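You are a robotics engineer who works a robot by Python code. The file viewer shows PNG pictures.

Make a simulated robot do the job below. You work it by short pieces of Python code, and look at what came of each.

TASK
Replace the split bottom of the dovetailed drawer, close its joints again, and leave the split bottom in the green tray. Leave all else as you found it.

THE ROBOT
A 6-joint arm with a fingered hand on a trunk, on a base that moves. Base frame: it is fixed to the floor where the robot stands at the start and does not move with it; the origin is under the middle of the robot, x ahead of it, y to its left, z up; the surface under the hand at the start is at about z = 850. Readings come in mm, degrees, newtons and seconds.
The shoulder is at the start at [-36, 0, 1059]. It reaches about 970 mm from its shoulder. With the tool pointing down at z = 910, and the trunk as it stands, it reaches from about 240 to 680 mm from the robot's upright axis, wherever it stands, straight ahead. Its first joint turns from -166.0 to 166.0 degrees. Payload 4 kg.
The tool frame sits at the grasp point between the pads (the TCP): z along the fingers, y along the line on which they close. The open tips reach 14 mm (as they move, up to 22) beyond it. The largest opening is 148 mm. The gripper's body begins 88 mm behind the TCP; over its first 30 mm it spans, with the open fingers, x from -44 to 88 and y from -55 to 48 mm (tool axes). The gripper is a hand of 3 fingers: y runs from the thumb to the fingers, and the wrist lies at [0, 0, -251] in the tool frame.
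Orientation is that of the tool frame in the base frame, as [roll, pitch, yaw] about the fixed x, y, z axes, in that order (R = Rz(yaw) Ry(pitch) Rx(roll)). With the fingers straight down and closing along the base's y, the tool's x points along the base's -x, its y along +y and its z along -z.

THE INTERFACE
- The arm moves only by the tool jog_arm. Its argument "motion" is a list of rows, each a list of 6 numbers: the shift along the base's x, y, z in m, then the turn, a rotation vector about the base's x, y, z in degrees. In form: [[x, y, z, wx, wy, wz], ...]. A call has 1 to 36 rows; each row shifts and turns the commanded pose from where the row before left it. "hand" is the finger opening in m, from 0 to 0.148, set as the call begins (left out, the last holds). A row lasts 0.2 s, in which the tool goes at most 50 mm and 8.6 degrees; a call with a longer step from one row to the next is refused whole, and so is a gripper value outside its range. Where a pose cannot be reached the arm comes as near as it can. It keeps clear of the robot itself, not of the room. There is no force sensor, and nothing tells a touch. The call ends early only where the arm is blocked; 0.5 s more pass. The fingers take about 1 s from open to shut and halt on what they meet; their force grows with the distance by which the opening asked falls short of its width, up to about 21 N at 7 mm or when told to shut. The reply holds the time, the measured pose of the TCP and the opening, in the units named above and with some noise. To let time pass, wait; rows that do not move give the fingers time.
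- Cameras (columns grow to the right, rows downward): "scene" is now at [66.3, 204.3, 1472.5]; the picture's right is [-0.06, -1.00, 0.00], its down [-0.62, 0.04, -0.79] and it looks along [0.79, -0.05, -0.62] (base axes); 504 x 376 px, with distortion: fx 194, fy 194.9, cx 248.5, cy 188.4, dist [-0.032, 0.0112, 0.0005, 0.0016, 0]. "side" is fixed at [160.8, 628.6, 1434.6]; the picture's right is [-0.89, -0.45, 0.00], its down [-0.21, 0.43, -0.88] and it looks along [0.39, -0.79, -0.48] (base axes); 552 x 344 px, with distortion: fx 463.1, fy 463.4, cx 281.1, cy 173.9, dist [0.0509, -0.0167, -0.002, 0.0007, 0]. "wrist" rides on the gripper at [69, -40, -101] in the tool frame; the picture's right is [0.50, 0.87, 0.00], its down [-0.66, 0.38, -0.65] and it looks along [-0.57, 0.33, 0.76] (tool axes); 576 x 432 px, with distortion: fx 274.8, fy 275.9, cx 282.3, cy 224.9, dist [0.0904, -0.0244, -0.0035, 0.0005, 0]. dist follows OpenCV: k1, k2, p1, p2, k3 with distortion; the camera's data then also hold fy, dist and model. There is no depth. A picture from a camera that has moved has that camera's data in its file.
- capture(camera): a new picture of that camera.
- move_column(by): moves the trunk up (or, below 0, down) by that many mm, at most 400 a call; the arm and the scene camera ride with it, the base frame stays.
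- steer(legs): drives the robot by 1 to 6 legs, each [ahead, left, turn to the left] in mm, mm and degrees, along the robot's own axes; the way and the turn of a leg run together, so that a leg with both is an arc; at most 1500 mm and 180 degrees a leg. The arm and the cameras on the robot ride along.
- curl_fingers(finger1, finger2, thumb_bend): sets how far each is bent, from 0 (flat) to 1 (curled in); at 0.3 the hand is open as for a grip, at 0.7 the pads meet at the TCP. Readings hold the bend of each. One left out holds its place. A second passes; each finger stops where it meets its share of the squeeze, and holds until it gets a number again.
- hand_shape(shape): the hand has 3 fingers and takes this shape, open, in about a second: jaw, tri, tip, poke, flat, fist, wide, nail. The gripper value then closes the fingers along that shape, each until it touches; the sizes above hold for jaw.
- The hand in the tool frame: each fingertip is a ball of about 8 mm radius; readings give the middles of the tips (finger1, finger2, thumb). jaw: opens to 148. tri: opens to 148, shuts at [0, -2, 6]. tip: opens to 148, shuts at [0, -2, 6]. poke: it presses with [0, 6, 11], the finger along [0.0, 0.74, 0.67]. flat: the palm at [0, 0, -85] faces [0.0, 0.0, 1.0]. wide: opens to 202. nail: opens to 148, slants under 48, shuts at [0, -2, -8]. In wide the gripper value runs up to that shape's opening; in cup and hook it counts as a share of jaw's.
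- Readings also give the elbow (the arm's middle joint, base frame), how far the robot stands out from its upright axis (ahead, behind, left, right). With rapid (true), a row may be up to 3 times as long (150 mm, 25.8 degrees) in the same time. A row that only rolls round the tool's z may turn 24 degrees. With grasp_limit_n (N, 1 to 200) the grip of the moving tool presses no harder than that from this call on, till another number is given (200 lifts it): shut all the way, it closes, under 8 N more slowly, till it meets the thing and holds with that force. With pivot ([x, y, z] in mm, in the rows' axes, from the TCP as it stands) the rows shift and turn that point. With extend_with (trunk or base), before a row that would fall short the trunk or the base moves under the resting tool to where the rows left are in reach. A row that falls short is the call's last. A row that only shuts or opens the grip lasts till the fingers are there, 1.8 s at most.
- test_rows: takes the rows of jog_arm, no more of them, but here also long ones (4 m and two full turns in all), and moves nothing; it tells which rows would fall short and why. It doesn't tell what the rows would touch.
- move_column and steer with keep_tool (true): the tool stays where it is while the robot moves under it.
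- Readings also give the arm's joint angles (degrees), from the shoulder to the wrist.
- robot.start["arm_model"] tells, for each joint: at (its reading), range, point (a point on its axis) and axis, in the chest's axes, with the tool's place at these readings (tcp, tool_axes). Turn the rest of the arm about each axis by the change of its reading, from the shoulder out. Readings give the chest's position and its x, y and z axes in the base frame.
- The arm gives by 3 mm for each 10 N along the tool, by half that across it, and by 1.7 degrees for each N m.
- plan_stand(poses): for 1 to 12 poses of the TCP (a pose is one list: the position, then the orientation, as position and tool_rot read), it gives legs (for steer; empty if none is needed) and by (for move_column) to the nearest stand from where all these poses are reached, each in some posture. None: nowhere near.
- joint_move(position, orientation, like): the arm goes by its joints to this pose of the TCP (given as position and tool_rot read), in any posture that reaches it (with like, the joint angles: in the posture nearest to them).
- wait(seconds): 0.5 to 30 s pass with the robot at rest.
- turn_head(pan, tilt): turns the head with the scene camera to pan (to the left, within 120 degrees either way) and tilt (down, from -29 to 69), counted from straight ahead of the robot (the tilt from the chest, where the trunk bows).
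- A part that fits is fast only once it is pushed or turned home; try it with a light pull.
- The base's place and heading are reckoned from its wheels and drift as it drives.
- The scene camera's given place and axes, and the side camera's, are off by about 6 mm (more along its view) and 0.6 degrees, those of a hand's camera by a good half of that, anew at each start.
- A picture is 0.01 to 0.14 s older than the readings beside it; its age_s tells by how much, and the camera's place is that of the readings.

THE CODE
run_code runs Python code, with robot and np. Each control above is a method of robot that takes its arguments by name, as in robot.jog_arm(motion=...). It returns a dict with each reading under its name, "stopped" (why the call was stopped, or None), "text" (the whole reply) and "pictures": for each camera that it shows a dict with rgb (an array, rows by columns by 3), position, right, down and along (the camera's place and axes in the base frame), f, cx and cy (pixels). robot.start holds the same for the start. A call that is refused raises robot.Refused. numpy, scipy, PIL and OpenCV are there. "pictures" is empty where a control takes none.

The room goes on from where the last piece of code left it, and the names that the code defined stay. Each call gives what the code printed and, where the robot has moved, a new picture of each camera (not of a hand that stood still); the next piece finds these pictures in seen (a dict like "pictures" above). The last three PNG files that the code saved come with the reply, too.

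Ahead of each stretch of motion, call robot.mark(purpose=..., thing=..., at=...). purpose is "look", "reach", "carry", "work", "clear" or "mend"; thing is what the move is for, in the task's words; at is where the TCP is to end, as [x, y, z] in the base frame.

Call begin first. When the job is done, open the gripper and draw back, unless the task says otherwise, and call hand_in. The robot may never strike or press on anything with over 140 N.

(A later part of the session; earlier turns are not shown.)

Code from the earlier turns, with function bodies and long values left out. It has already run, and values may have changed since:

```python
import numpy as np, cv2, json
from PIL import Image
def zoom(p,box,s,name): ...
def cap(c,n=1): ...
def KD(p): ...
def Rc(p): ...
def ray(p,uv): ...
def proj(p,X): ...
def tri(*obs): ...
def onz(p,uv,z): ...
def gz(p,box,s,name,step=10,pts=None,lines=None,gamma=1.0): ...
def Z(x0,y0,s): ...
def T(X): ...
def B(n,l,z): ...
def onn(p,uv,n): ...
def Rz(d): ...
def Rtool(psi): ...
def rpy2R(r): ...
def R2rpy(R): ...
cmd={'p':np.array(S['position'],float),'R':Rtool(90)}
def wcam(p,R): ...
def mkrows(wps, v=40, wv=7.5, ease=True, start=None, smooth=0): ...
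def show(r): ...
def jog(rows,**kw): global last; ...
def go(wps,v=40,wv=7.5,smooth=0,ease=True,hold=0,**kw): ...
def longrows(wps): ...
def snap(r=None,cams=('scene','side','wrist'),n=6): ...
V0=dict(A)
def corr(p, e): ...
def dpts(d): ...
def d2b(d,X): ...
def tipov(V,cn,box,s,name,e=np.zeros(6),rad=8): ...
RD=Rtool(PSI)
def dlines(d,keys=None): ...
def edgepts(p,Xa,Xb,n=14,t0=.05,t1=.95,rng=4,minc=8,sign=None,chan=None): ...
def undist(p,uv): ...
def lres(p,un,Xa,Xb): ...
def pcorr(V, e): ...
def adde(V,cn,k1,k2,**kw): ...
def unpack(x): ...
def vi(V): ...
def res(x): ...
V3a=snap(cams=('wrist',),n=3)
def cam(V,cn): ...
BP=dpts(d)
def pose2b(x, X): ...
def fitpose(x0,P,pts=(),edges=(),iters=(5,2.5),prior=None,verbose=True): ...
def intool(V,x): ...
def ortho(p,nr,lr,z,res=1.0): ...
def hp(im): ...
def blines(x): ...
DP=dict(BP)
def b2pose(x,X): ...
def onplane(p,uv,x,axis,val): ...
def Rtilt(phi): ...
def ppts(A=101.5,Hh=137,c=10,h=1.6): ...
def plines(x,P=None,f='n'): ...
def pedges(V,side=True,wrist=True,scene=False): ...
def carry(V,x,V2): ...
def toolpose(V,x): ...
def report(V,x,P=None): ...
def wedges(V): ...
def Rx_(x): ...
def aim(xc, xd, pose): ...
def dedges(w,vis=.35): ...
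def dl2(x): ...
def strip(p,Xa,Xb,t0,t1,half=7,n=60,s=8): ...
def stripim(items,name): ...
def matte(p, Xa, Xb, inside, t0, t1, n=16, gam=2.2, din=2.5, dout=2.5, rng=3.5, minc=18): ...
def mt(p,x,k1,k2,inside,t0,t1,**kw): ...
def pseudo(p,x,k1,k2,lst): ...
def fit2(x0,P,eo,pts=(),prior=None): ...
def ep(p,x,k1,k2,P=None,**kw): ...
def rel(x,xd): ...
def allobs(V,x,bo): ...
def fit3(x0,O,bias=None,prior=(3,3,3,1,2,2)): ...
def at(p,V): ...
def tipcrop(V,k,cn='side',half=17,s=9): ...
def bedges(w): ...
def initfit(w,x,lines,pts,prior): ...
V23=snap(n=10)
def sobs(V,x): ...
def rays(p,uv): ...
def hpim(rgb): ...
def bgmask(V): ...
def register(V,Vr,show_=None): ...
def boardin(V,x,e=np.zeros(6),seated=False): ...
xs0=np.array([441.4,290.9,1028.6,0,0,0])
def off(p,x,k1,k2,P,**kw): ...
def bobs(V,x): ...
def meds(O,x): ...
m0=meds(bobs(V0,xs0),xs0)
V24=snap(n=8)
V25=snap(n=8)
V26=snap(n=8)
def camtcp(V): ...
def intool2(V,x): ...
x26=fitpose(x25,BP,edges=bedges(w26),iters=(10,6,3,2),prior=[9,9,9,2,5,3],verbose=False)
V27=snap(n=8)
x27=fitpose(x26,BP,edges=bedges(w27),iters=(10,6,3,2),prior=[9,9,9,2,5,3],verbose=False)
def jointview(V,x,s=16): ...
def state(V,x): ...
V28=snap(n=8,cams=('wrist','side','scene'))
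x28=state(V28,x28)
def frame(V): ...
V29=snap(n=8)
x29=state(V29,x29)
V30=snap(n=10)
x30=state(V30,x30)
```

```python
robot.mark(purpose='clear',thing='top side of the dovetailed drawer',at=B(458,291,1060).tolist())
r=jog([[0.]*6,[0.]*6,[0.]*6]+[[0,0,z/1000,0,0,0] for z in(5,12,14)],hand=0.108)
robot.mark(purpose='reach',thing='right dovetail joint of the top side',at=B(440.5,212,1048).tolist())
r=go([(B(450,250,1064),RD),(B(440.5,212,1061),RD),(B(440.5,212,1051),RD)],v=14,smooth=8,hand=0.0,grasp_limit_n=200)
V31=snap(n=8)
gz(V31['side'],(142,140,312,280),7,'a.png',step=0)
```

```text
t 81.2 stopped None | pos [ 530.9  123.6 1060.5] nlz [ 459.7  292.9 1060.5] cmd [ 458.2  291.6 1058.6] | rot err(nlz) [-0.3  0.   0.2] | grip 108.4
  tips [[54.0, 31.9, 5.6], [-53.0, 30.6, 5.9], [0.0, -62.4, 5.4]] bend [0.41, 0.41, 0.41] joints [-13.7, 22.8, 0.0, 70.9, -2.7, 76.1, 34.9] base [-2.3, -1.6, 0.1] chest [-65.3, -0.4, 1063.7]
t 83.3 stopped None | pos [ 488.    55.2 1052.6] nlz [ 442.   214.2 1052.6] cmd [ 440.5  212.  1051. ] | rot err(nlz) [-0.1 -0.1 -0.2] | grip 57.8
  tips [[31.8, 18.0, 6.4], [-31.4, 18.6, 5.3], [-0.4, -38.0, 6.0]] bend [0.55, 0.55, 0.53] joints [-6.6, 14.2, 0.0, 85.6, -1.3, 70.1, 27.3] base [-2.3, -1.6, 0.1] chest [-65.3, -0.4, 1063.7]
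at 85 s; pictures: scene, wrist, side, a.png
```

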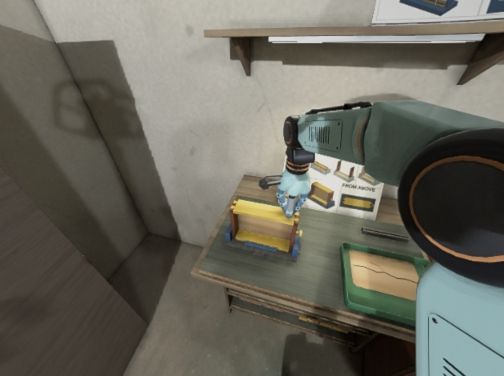

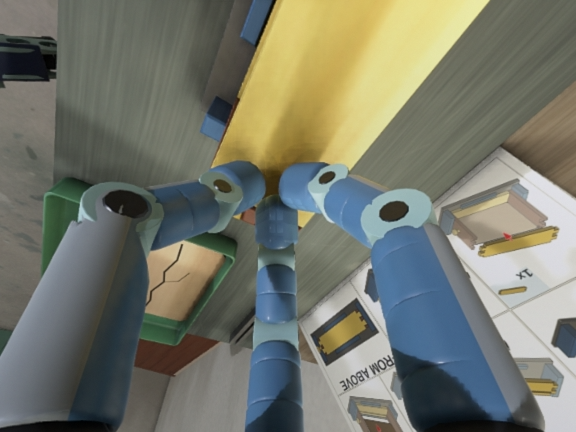

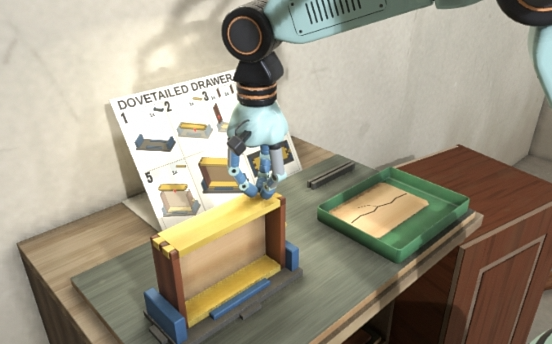

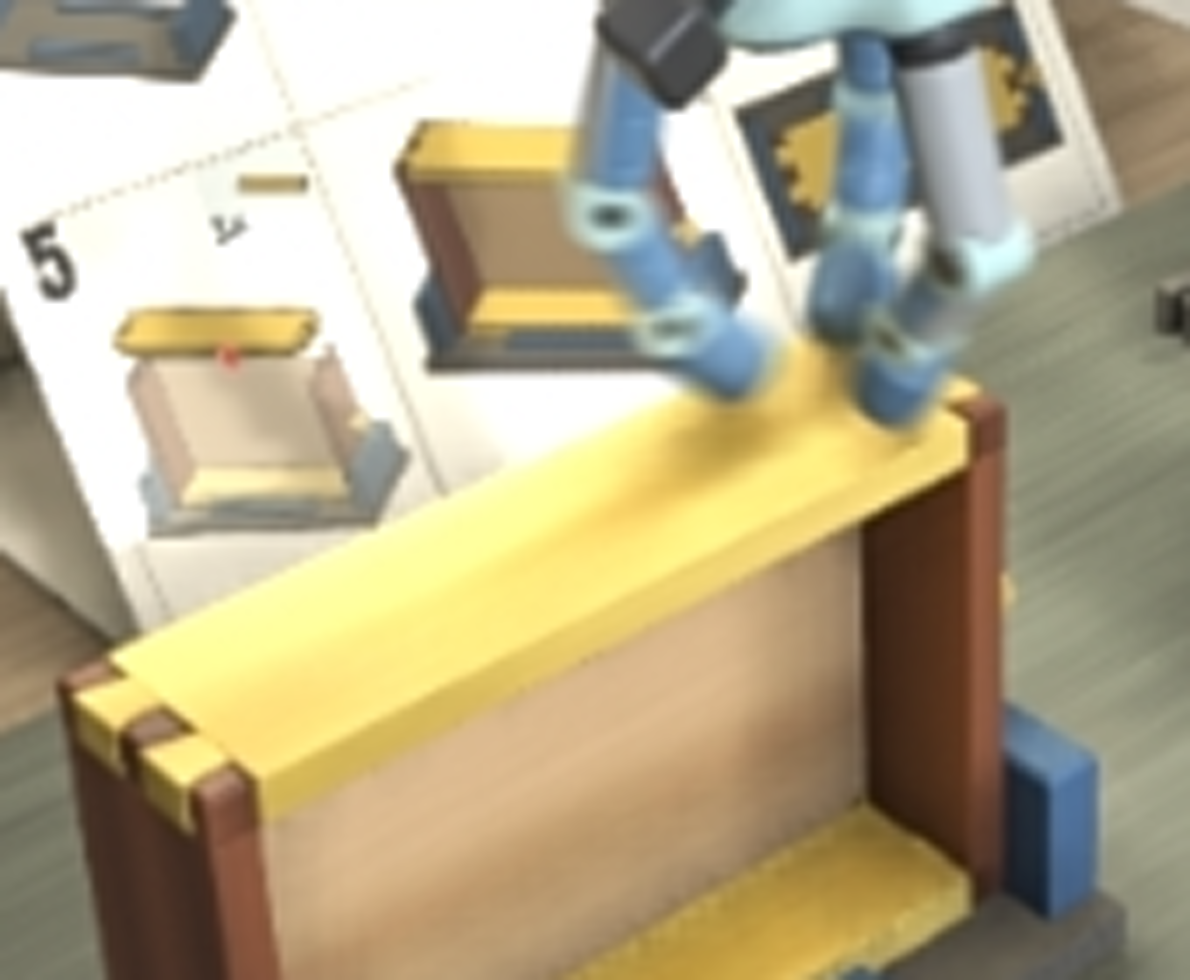

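```python
robot.mark(purpose='work',thing='right dovetail joint of the top side (press home)',at=B(441,213,1043).tolist())
r=jog([[0,0,-z/1000,0,0,0] for z in(1.5,2,2.5,3,3,3,2,1,0)])
V32=snap(n=6)
print(frame(V32),{k:round(v-m0[k],2) for k,v in meds(bobs(V32,xs0),xs0).items()})
gz(V32['side'],(142,140,312,280),7,'a.png',step=0)
```

```text
t 87.1 stopped None | pos [ 486.8   53.8 1047.1] nlz [ 441.3  212.4 1047.1] cmd [ 440.5  212.  1033. ] | rot err(nlz) [ 0.1 -0.8 -0.2] | grip 0.1
  tips [[4.7, 2.6, 6.0], [-5.6, 1.7, 6.0], [-0.2, -6.9, 6.1]] bend [0.71, 0.71, 0.7] joints [-6.7, 14.2, 0.0, 86.6, -1.5, 68.4, 27.4] base [-2.3, -1.6, 0.1] chest [-66.8, -0.8, 1064.2]
([0.41, 0.85, 0.28, 0.04], 0.24) {'top nL': 0.23, 'top nR': -0.46, 'low nL': nan, 'low nR': nan, 'tailL1': -0.67, 'tailL2': -0.69, 'tailR1': -0.5, 'shL': 0.43, 'shR': 0.2}
at 87 s; pictures: scene, wrist, side, a.png
```

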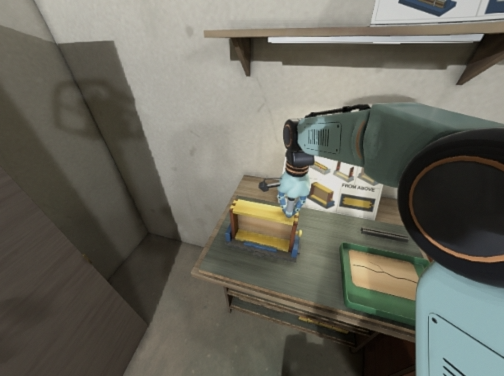

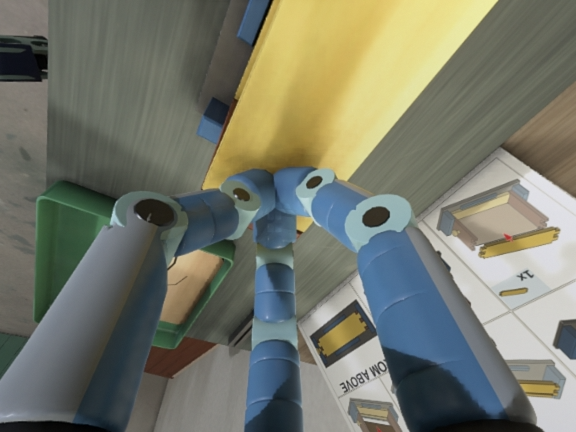

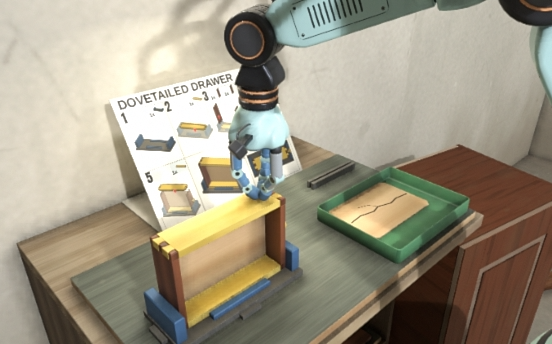

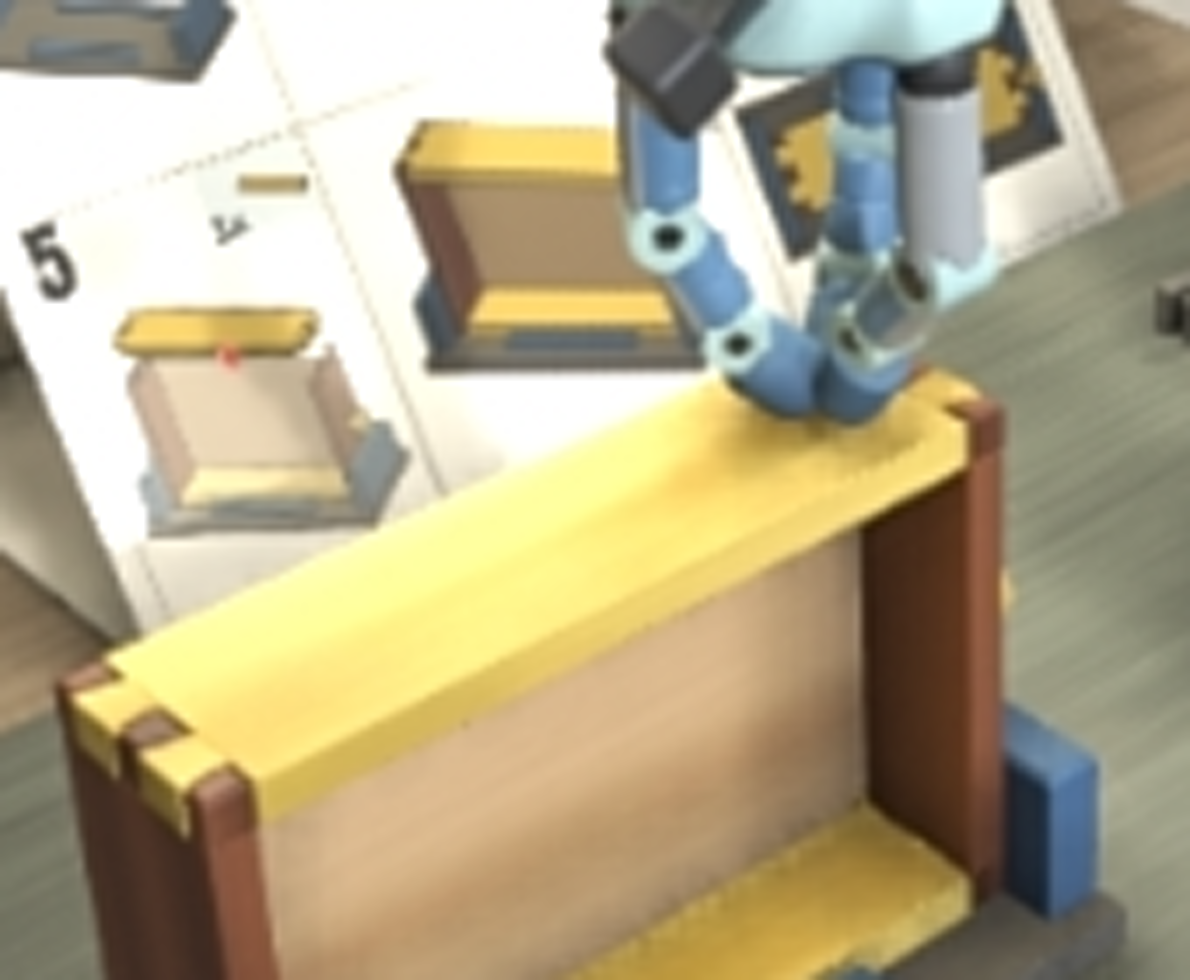

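```python
robot.mark(purpose='work',thing='left dovetail joint of the top side (press home)',at=B(442,369,1046).tolist())
rows=[[0,0,z/1000,0,0,0] for z in(6,9,8)]
rows+=mkrows([(B(441,235,1065),RD),(B(442,355,1065),RD),(B(442,368,1060),RD),(B(442,368,1052),RD)],v=26,smooth=8,start=(cmd['p']+[0,0,23],cmd['R']))
rows+=[[0,0,-z/1000,0,0,0] for z in(3,3,3,3,3,2,1,0)]
r=jog(rows)
V33=snap(n=6)
print(frame(V33),{k:round(v-m0[k],2) for k,v in meds(bobs(V33,xs0),xs0).items()})
gz(V33['side'],(132,140,312,280),7,'a.png',step=0)
```

```text
t 91.0 stopped None | pos [ 539.5  202.1 1046.5] nlz [ 441.7  369.8 1046.5] cmd [ 442.  368. 1034.] | rot err(nlz) [ 0.2 -0.7 -0.1] | grip 0.1
  tips [[4.7, 2.6, 6.0], [-5.6, 1.7, 6.0], [-0.2, -6.9, 6.1]] bend [0.71, 0.71, 0.7] joints [-21.0, 29.0, 0.0, 63.0, -3.8, 78.0, 41.8] base [-2.3, -1.6, 0.1] chest [-66.6, -0.9, 1064.3]
([-0.29, 0.13, -0.4, -0.46], 0.28) {'top nL': 0.25, 'top nR': 0.15, 'low nL': nan, 'low nR': nan, 'tailL1': 0.03, 'tailL2': 0.13, 'tailR1': 0.12, 'shL': -0.34, 'shR': -0.21}
at 91 s; pictures: scene, wrist, side, a.png
```

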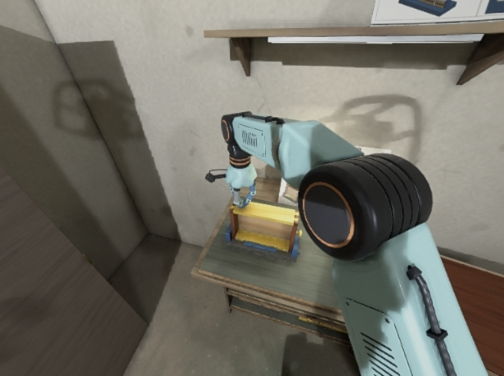

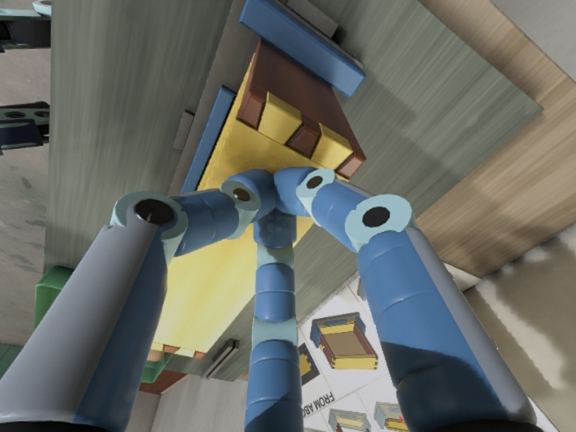

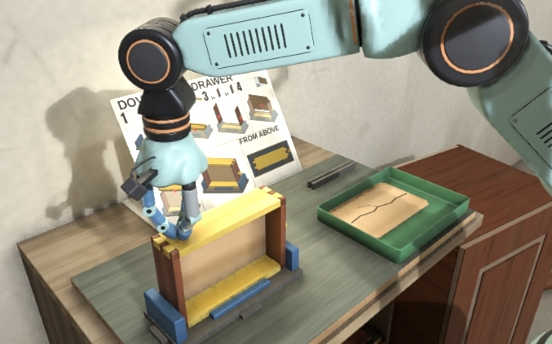

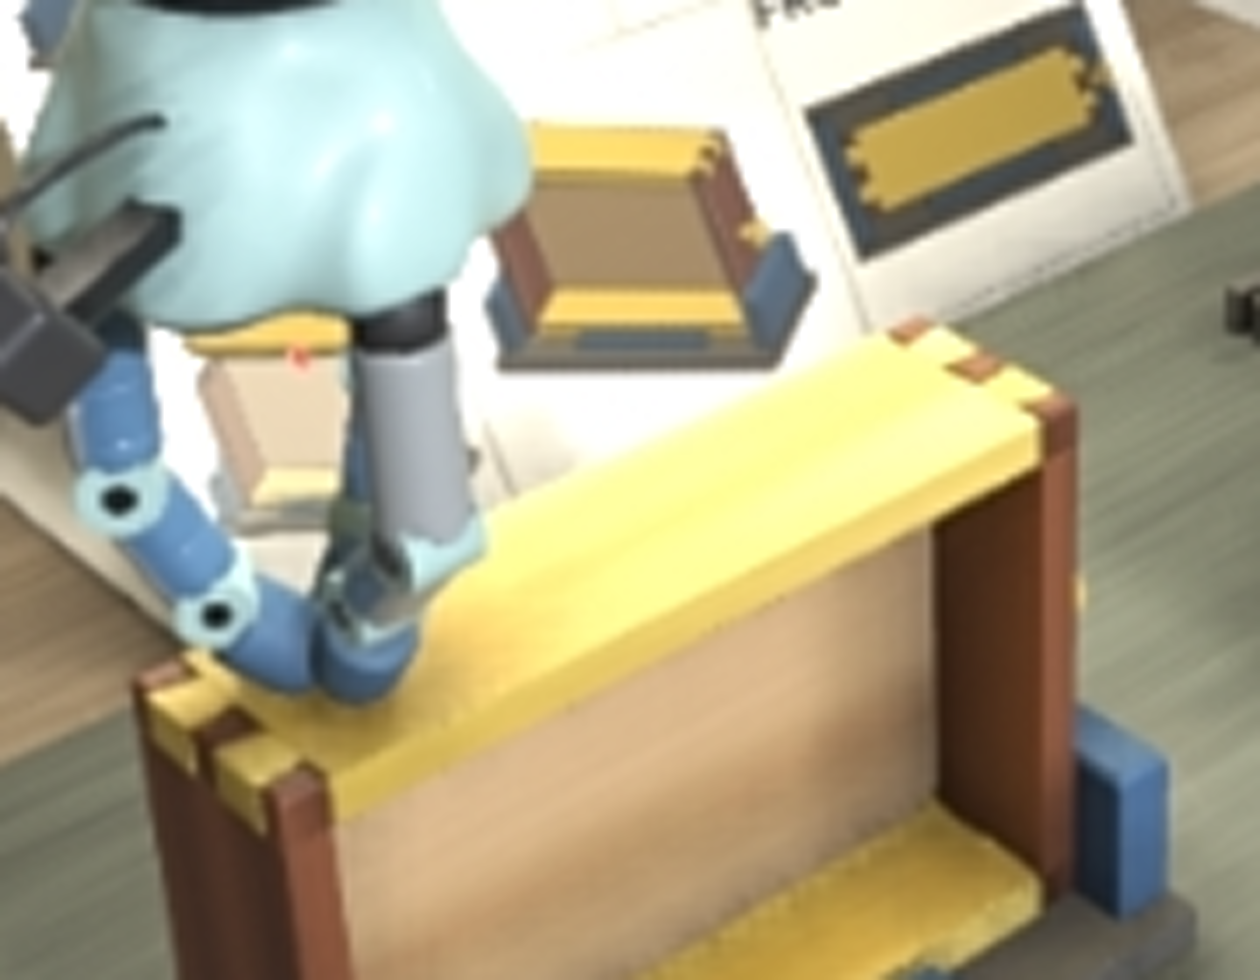

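```python
robot.mark(purpose='clear',thing='dovetailed drawer',at=B(400,370,1150).tolist())
r=jog([[0,0,z/1000,0,0,0] for z in(5,8,10,10)])
r=go([(B(435,368,1100),RD),(B(400,370,1150),RD)],v=25,smooth=12,hand=0.148)
V34=snap(n=10)
print(frame(V0),frame(V34),{k:round(v-m0[k],2) for k,v in meds(bobs(V34,xs0),xs0).items()})
im=np.hstack([cv2.resize(V['side']['rgb'][178:344,138:308],None,fx=4.2,fy=4.2,interpolation=cv2.INTER_CUBIC) for V in(V0,V34)]); Image.fromarray(im).save('a.png')
gz(V34['wrist'],(170,30,480,330),3.8,'b.png',step=0)
im=np.vstack([cv2.resize(V['side']['rgb'][50:290,100:500],None,fx=2.6,fy=2.6,interpolation=cv2.INTER_CUBIC) for V in(V0,V34)]); Image.fromarray(im).save('c.png')
```

```text
t 92.2 stopped None | pos [ 540.2  200.5 1066.7] nlz [ 442.9  368.5 1066.7] cmd [ 442.  368. 1067.] | rot err(nlz) [-0.  -0.1 -0.2] | grip 0.1
  tips [[4.7, 2.6, 6.0], [-5.6, 1.7, 6.0], [-0.2, -6.9, 6.1]] bend [0.71, 0.71, 0.7] joints [-21.1, 29.0, 0.0, 59.7, -3.8, 81.9, 41.6] base [-2.3, -1.6, 0.1] chest [-66.2, 1.0, 1064.2]
t 93.8 stopped None | pos [ 501.7  217.1 1149.1] nlz [ 401.1  371.4 1149.1] cmd [ 400.  370. 1150.] | rot err(nlz) [-0.  -0.2 -0.2] | grip 147.8
  tips [[71.1, 41.2, 5.7], [-70.6, 41.2, 5.6], [0.5, -81.9, 6.2]] bend [0.3, 0.3, 0.3] joints [-24.9, 23.6, 0.0, 55.5, -4.4, 91.7, 44.7] base [-2.3, -1.6, 0.1] chest [-66.2, 1.0, 1064.3]
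([0.11, 0.53, 0.29, 0.08], 0.3) ([0.18, 0.53, 0.05, -0.1], 0.23) {'top nL': 0.2, 'top nR': 0.12, 'low nL': nan, 'low nR': nan, 'tailL1': -0.33, 'tailL2': -0.39, 'tailR1': -0.11, 'shL': 0.15, 'shR': 0.08}
at 94 s; pictures: scene, wrist, side, a.png, b.png, c.png
```

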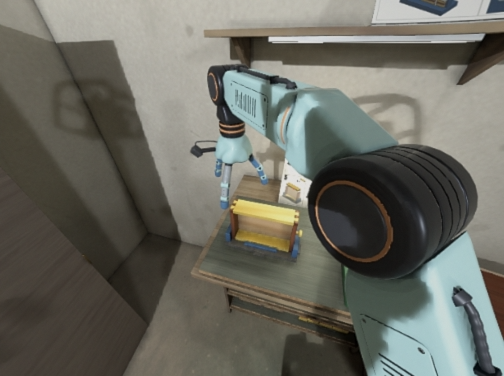

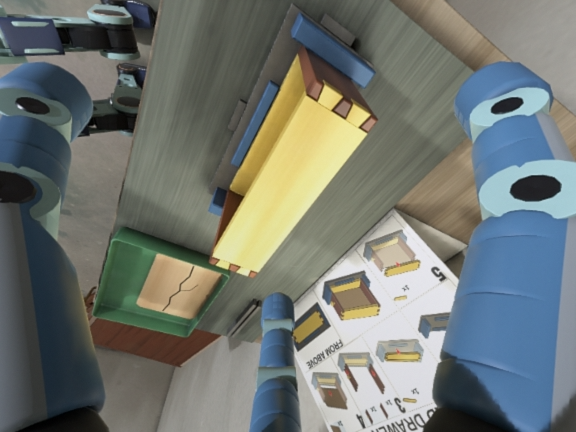

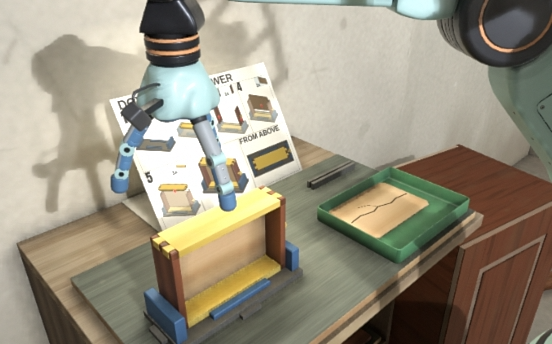

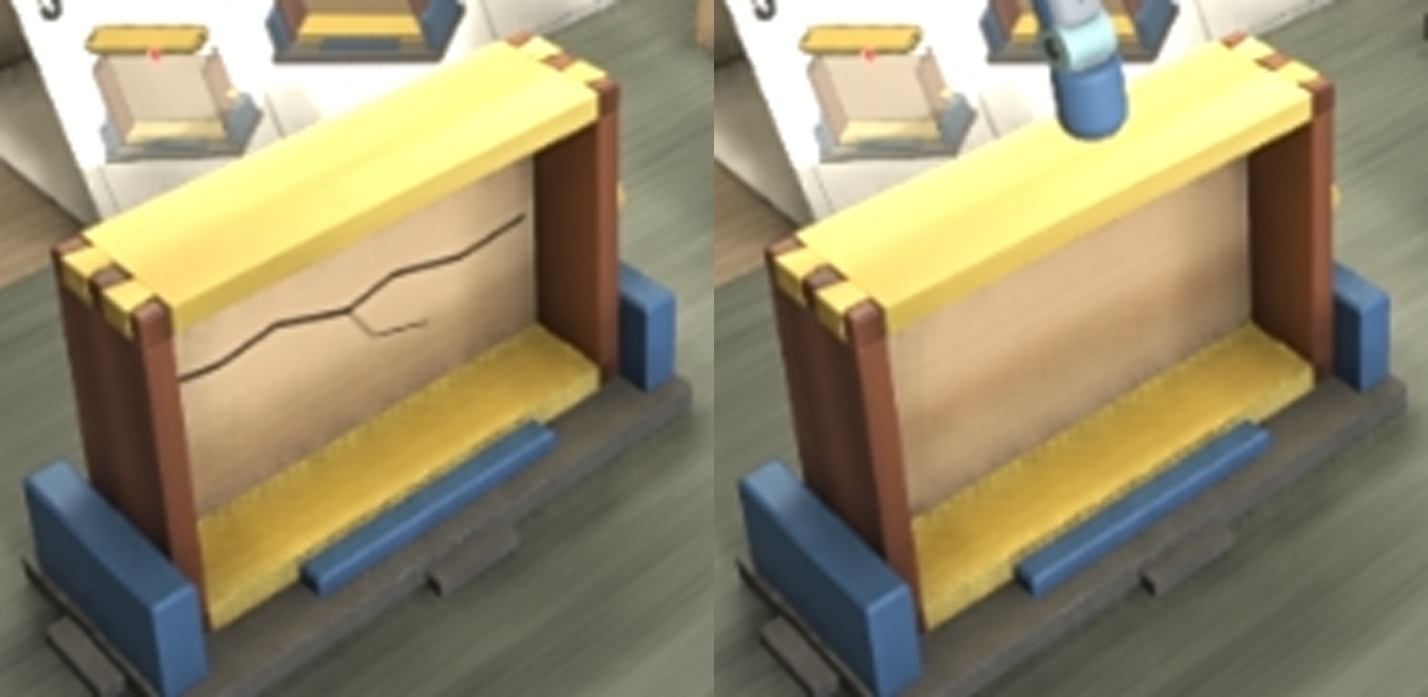

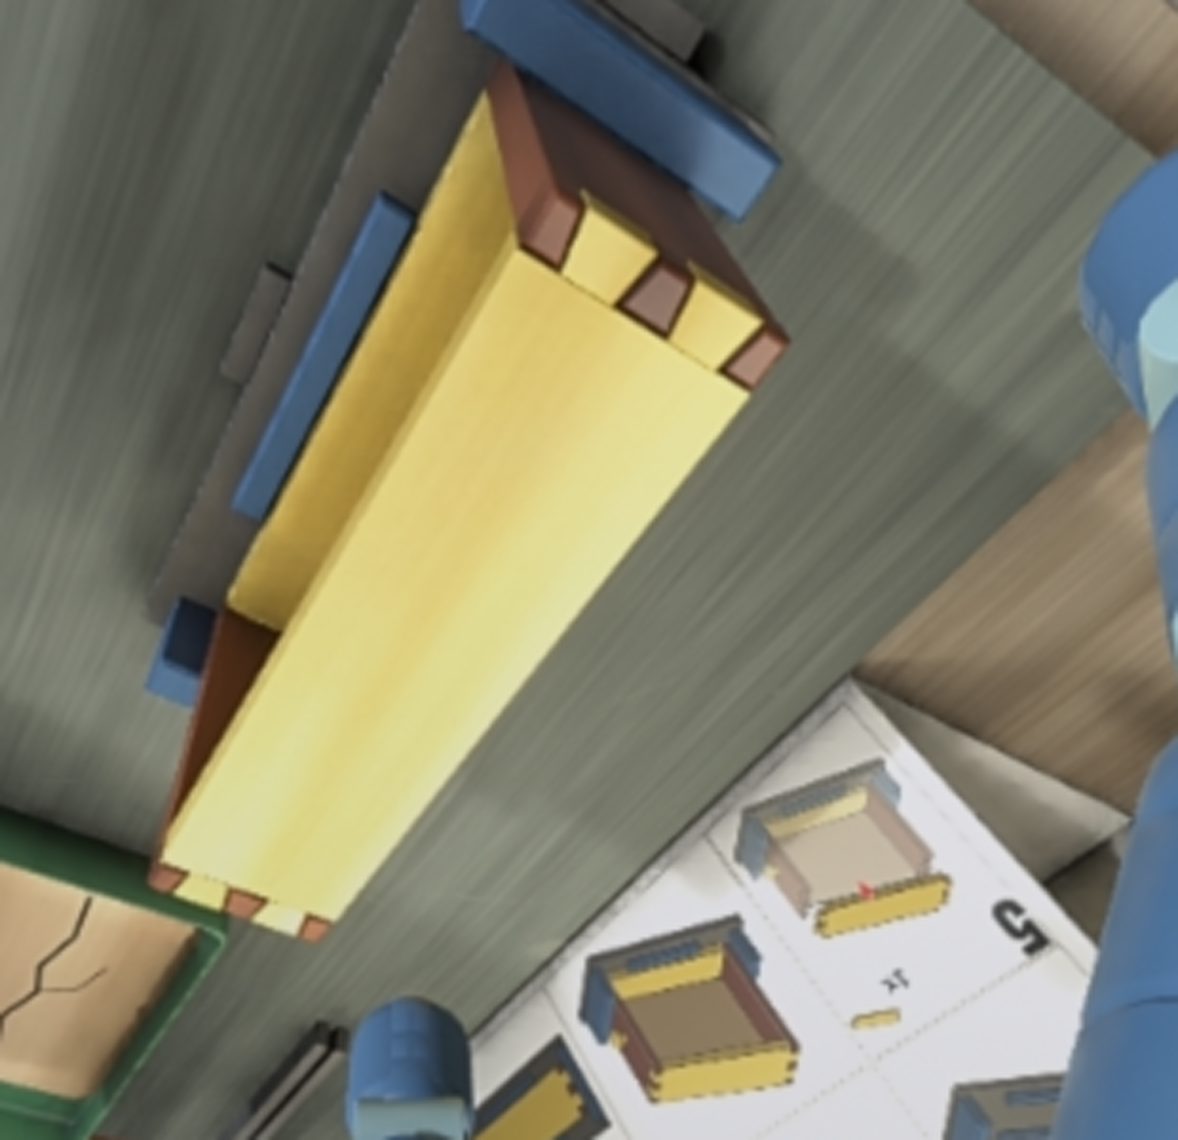

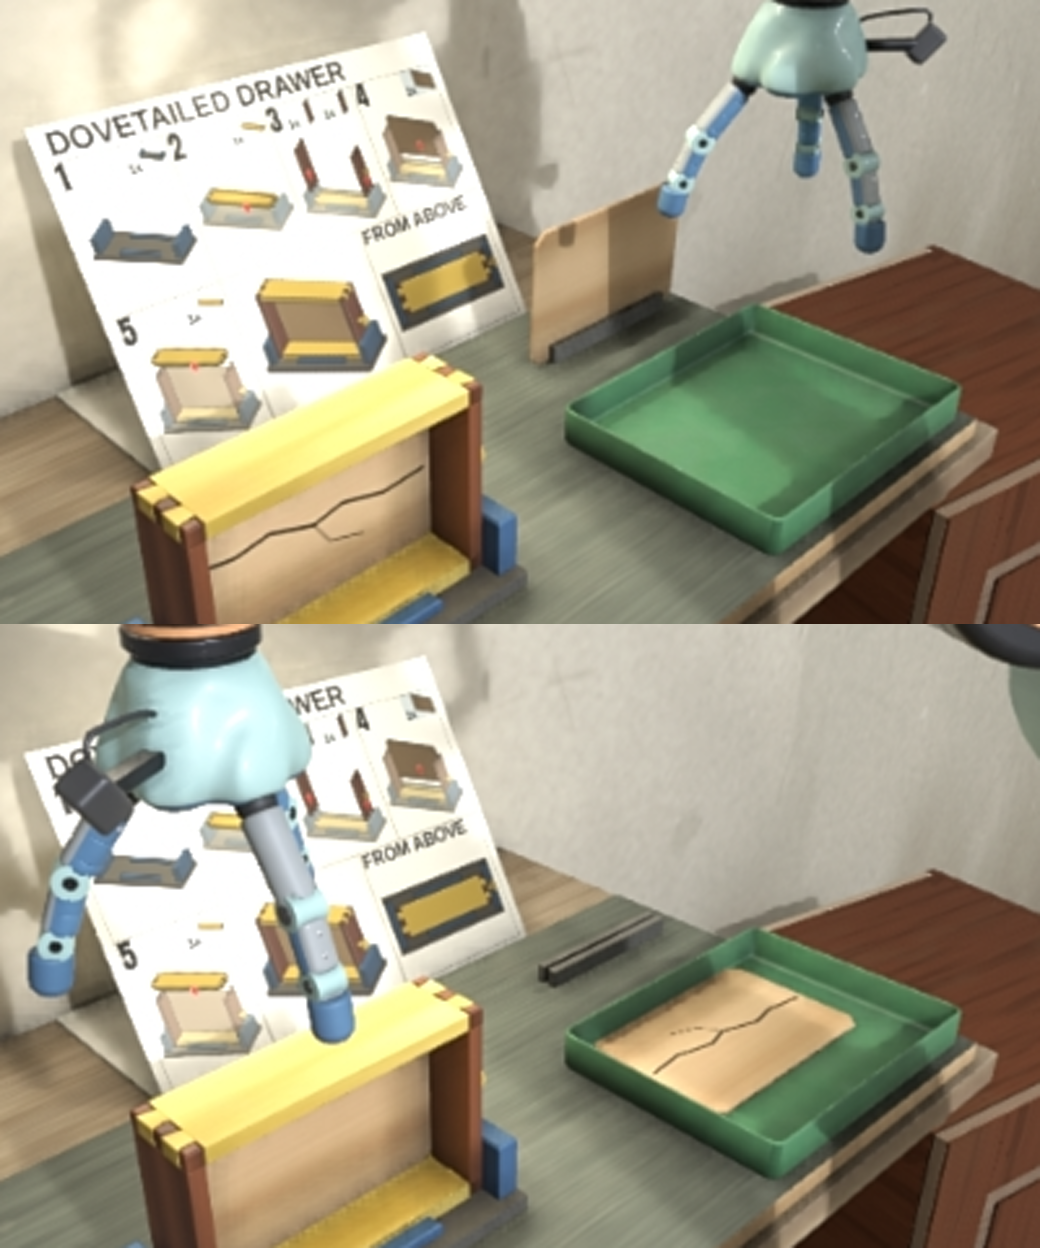

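Request:
hand_in()

```text
Handed in.
```

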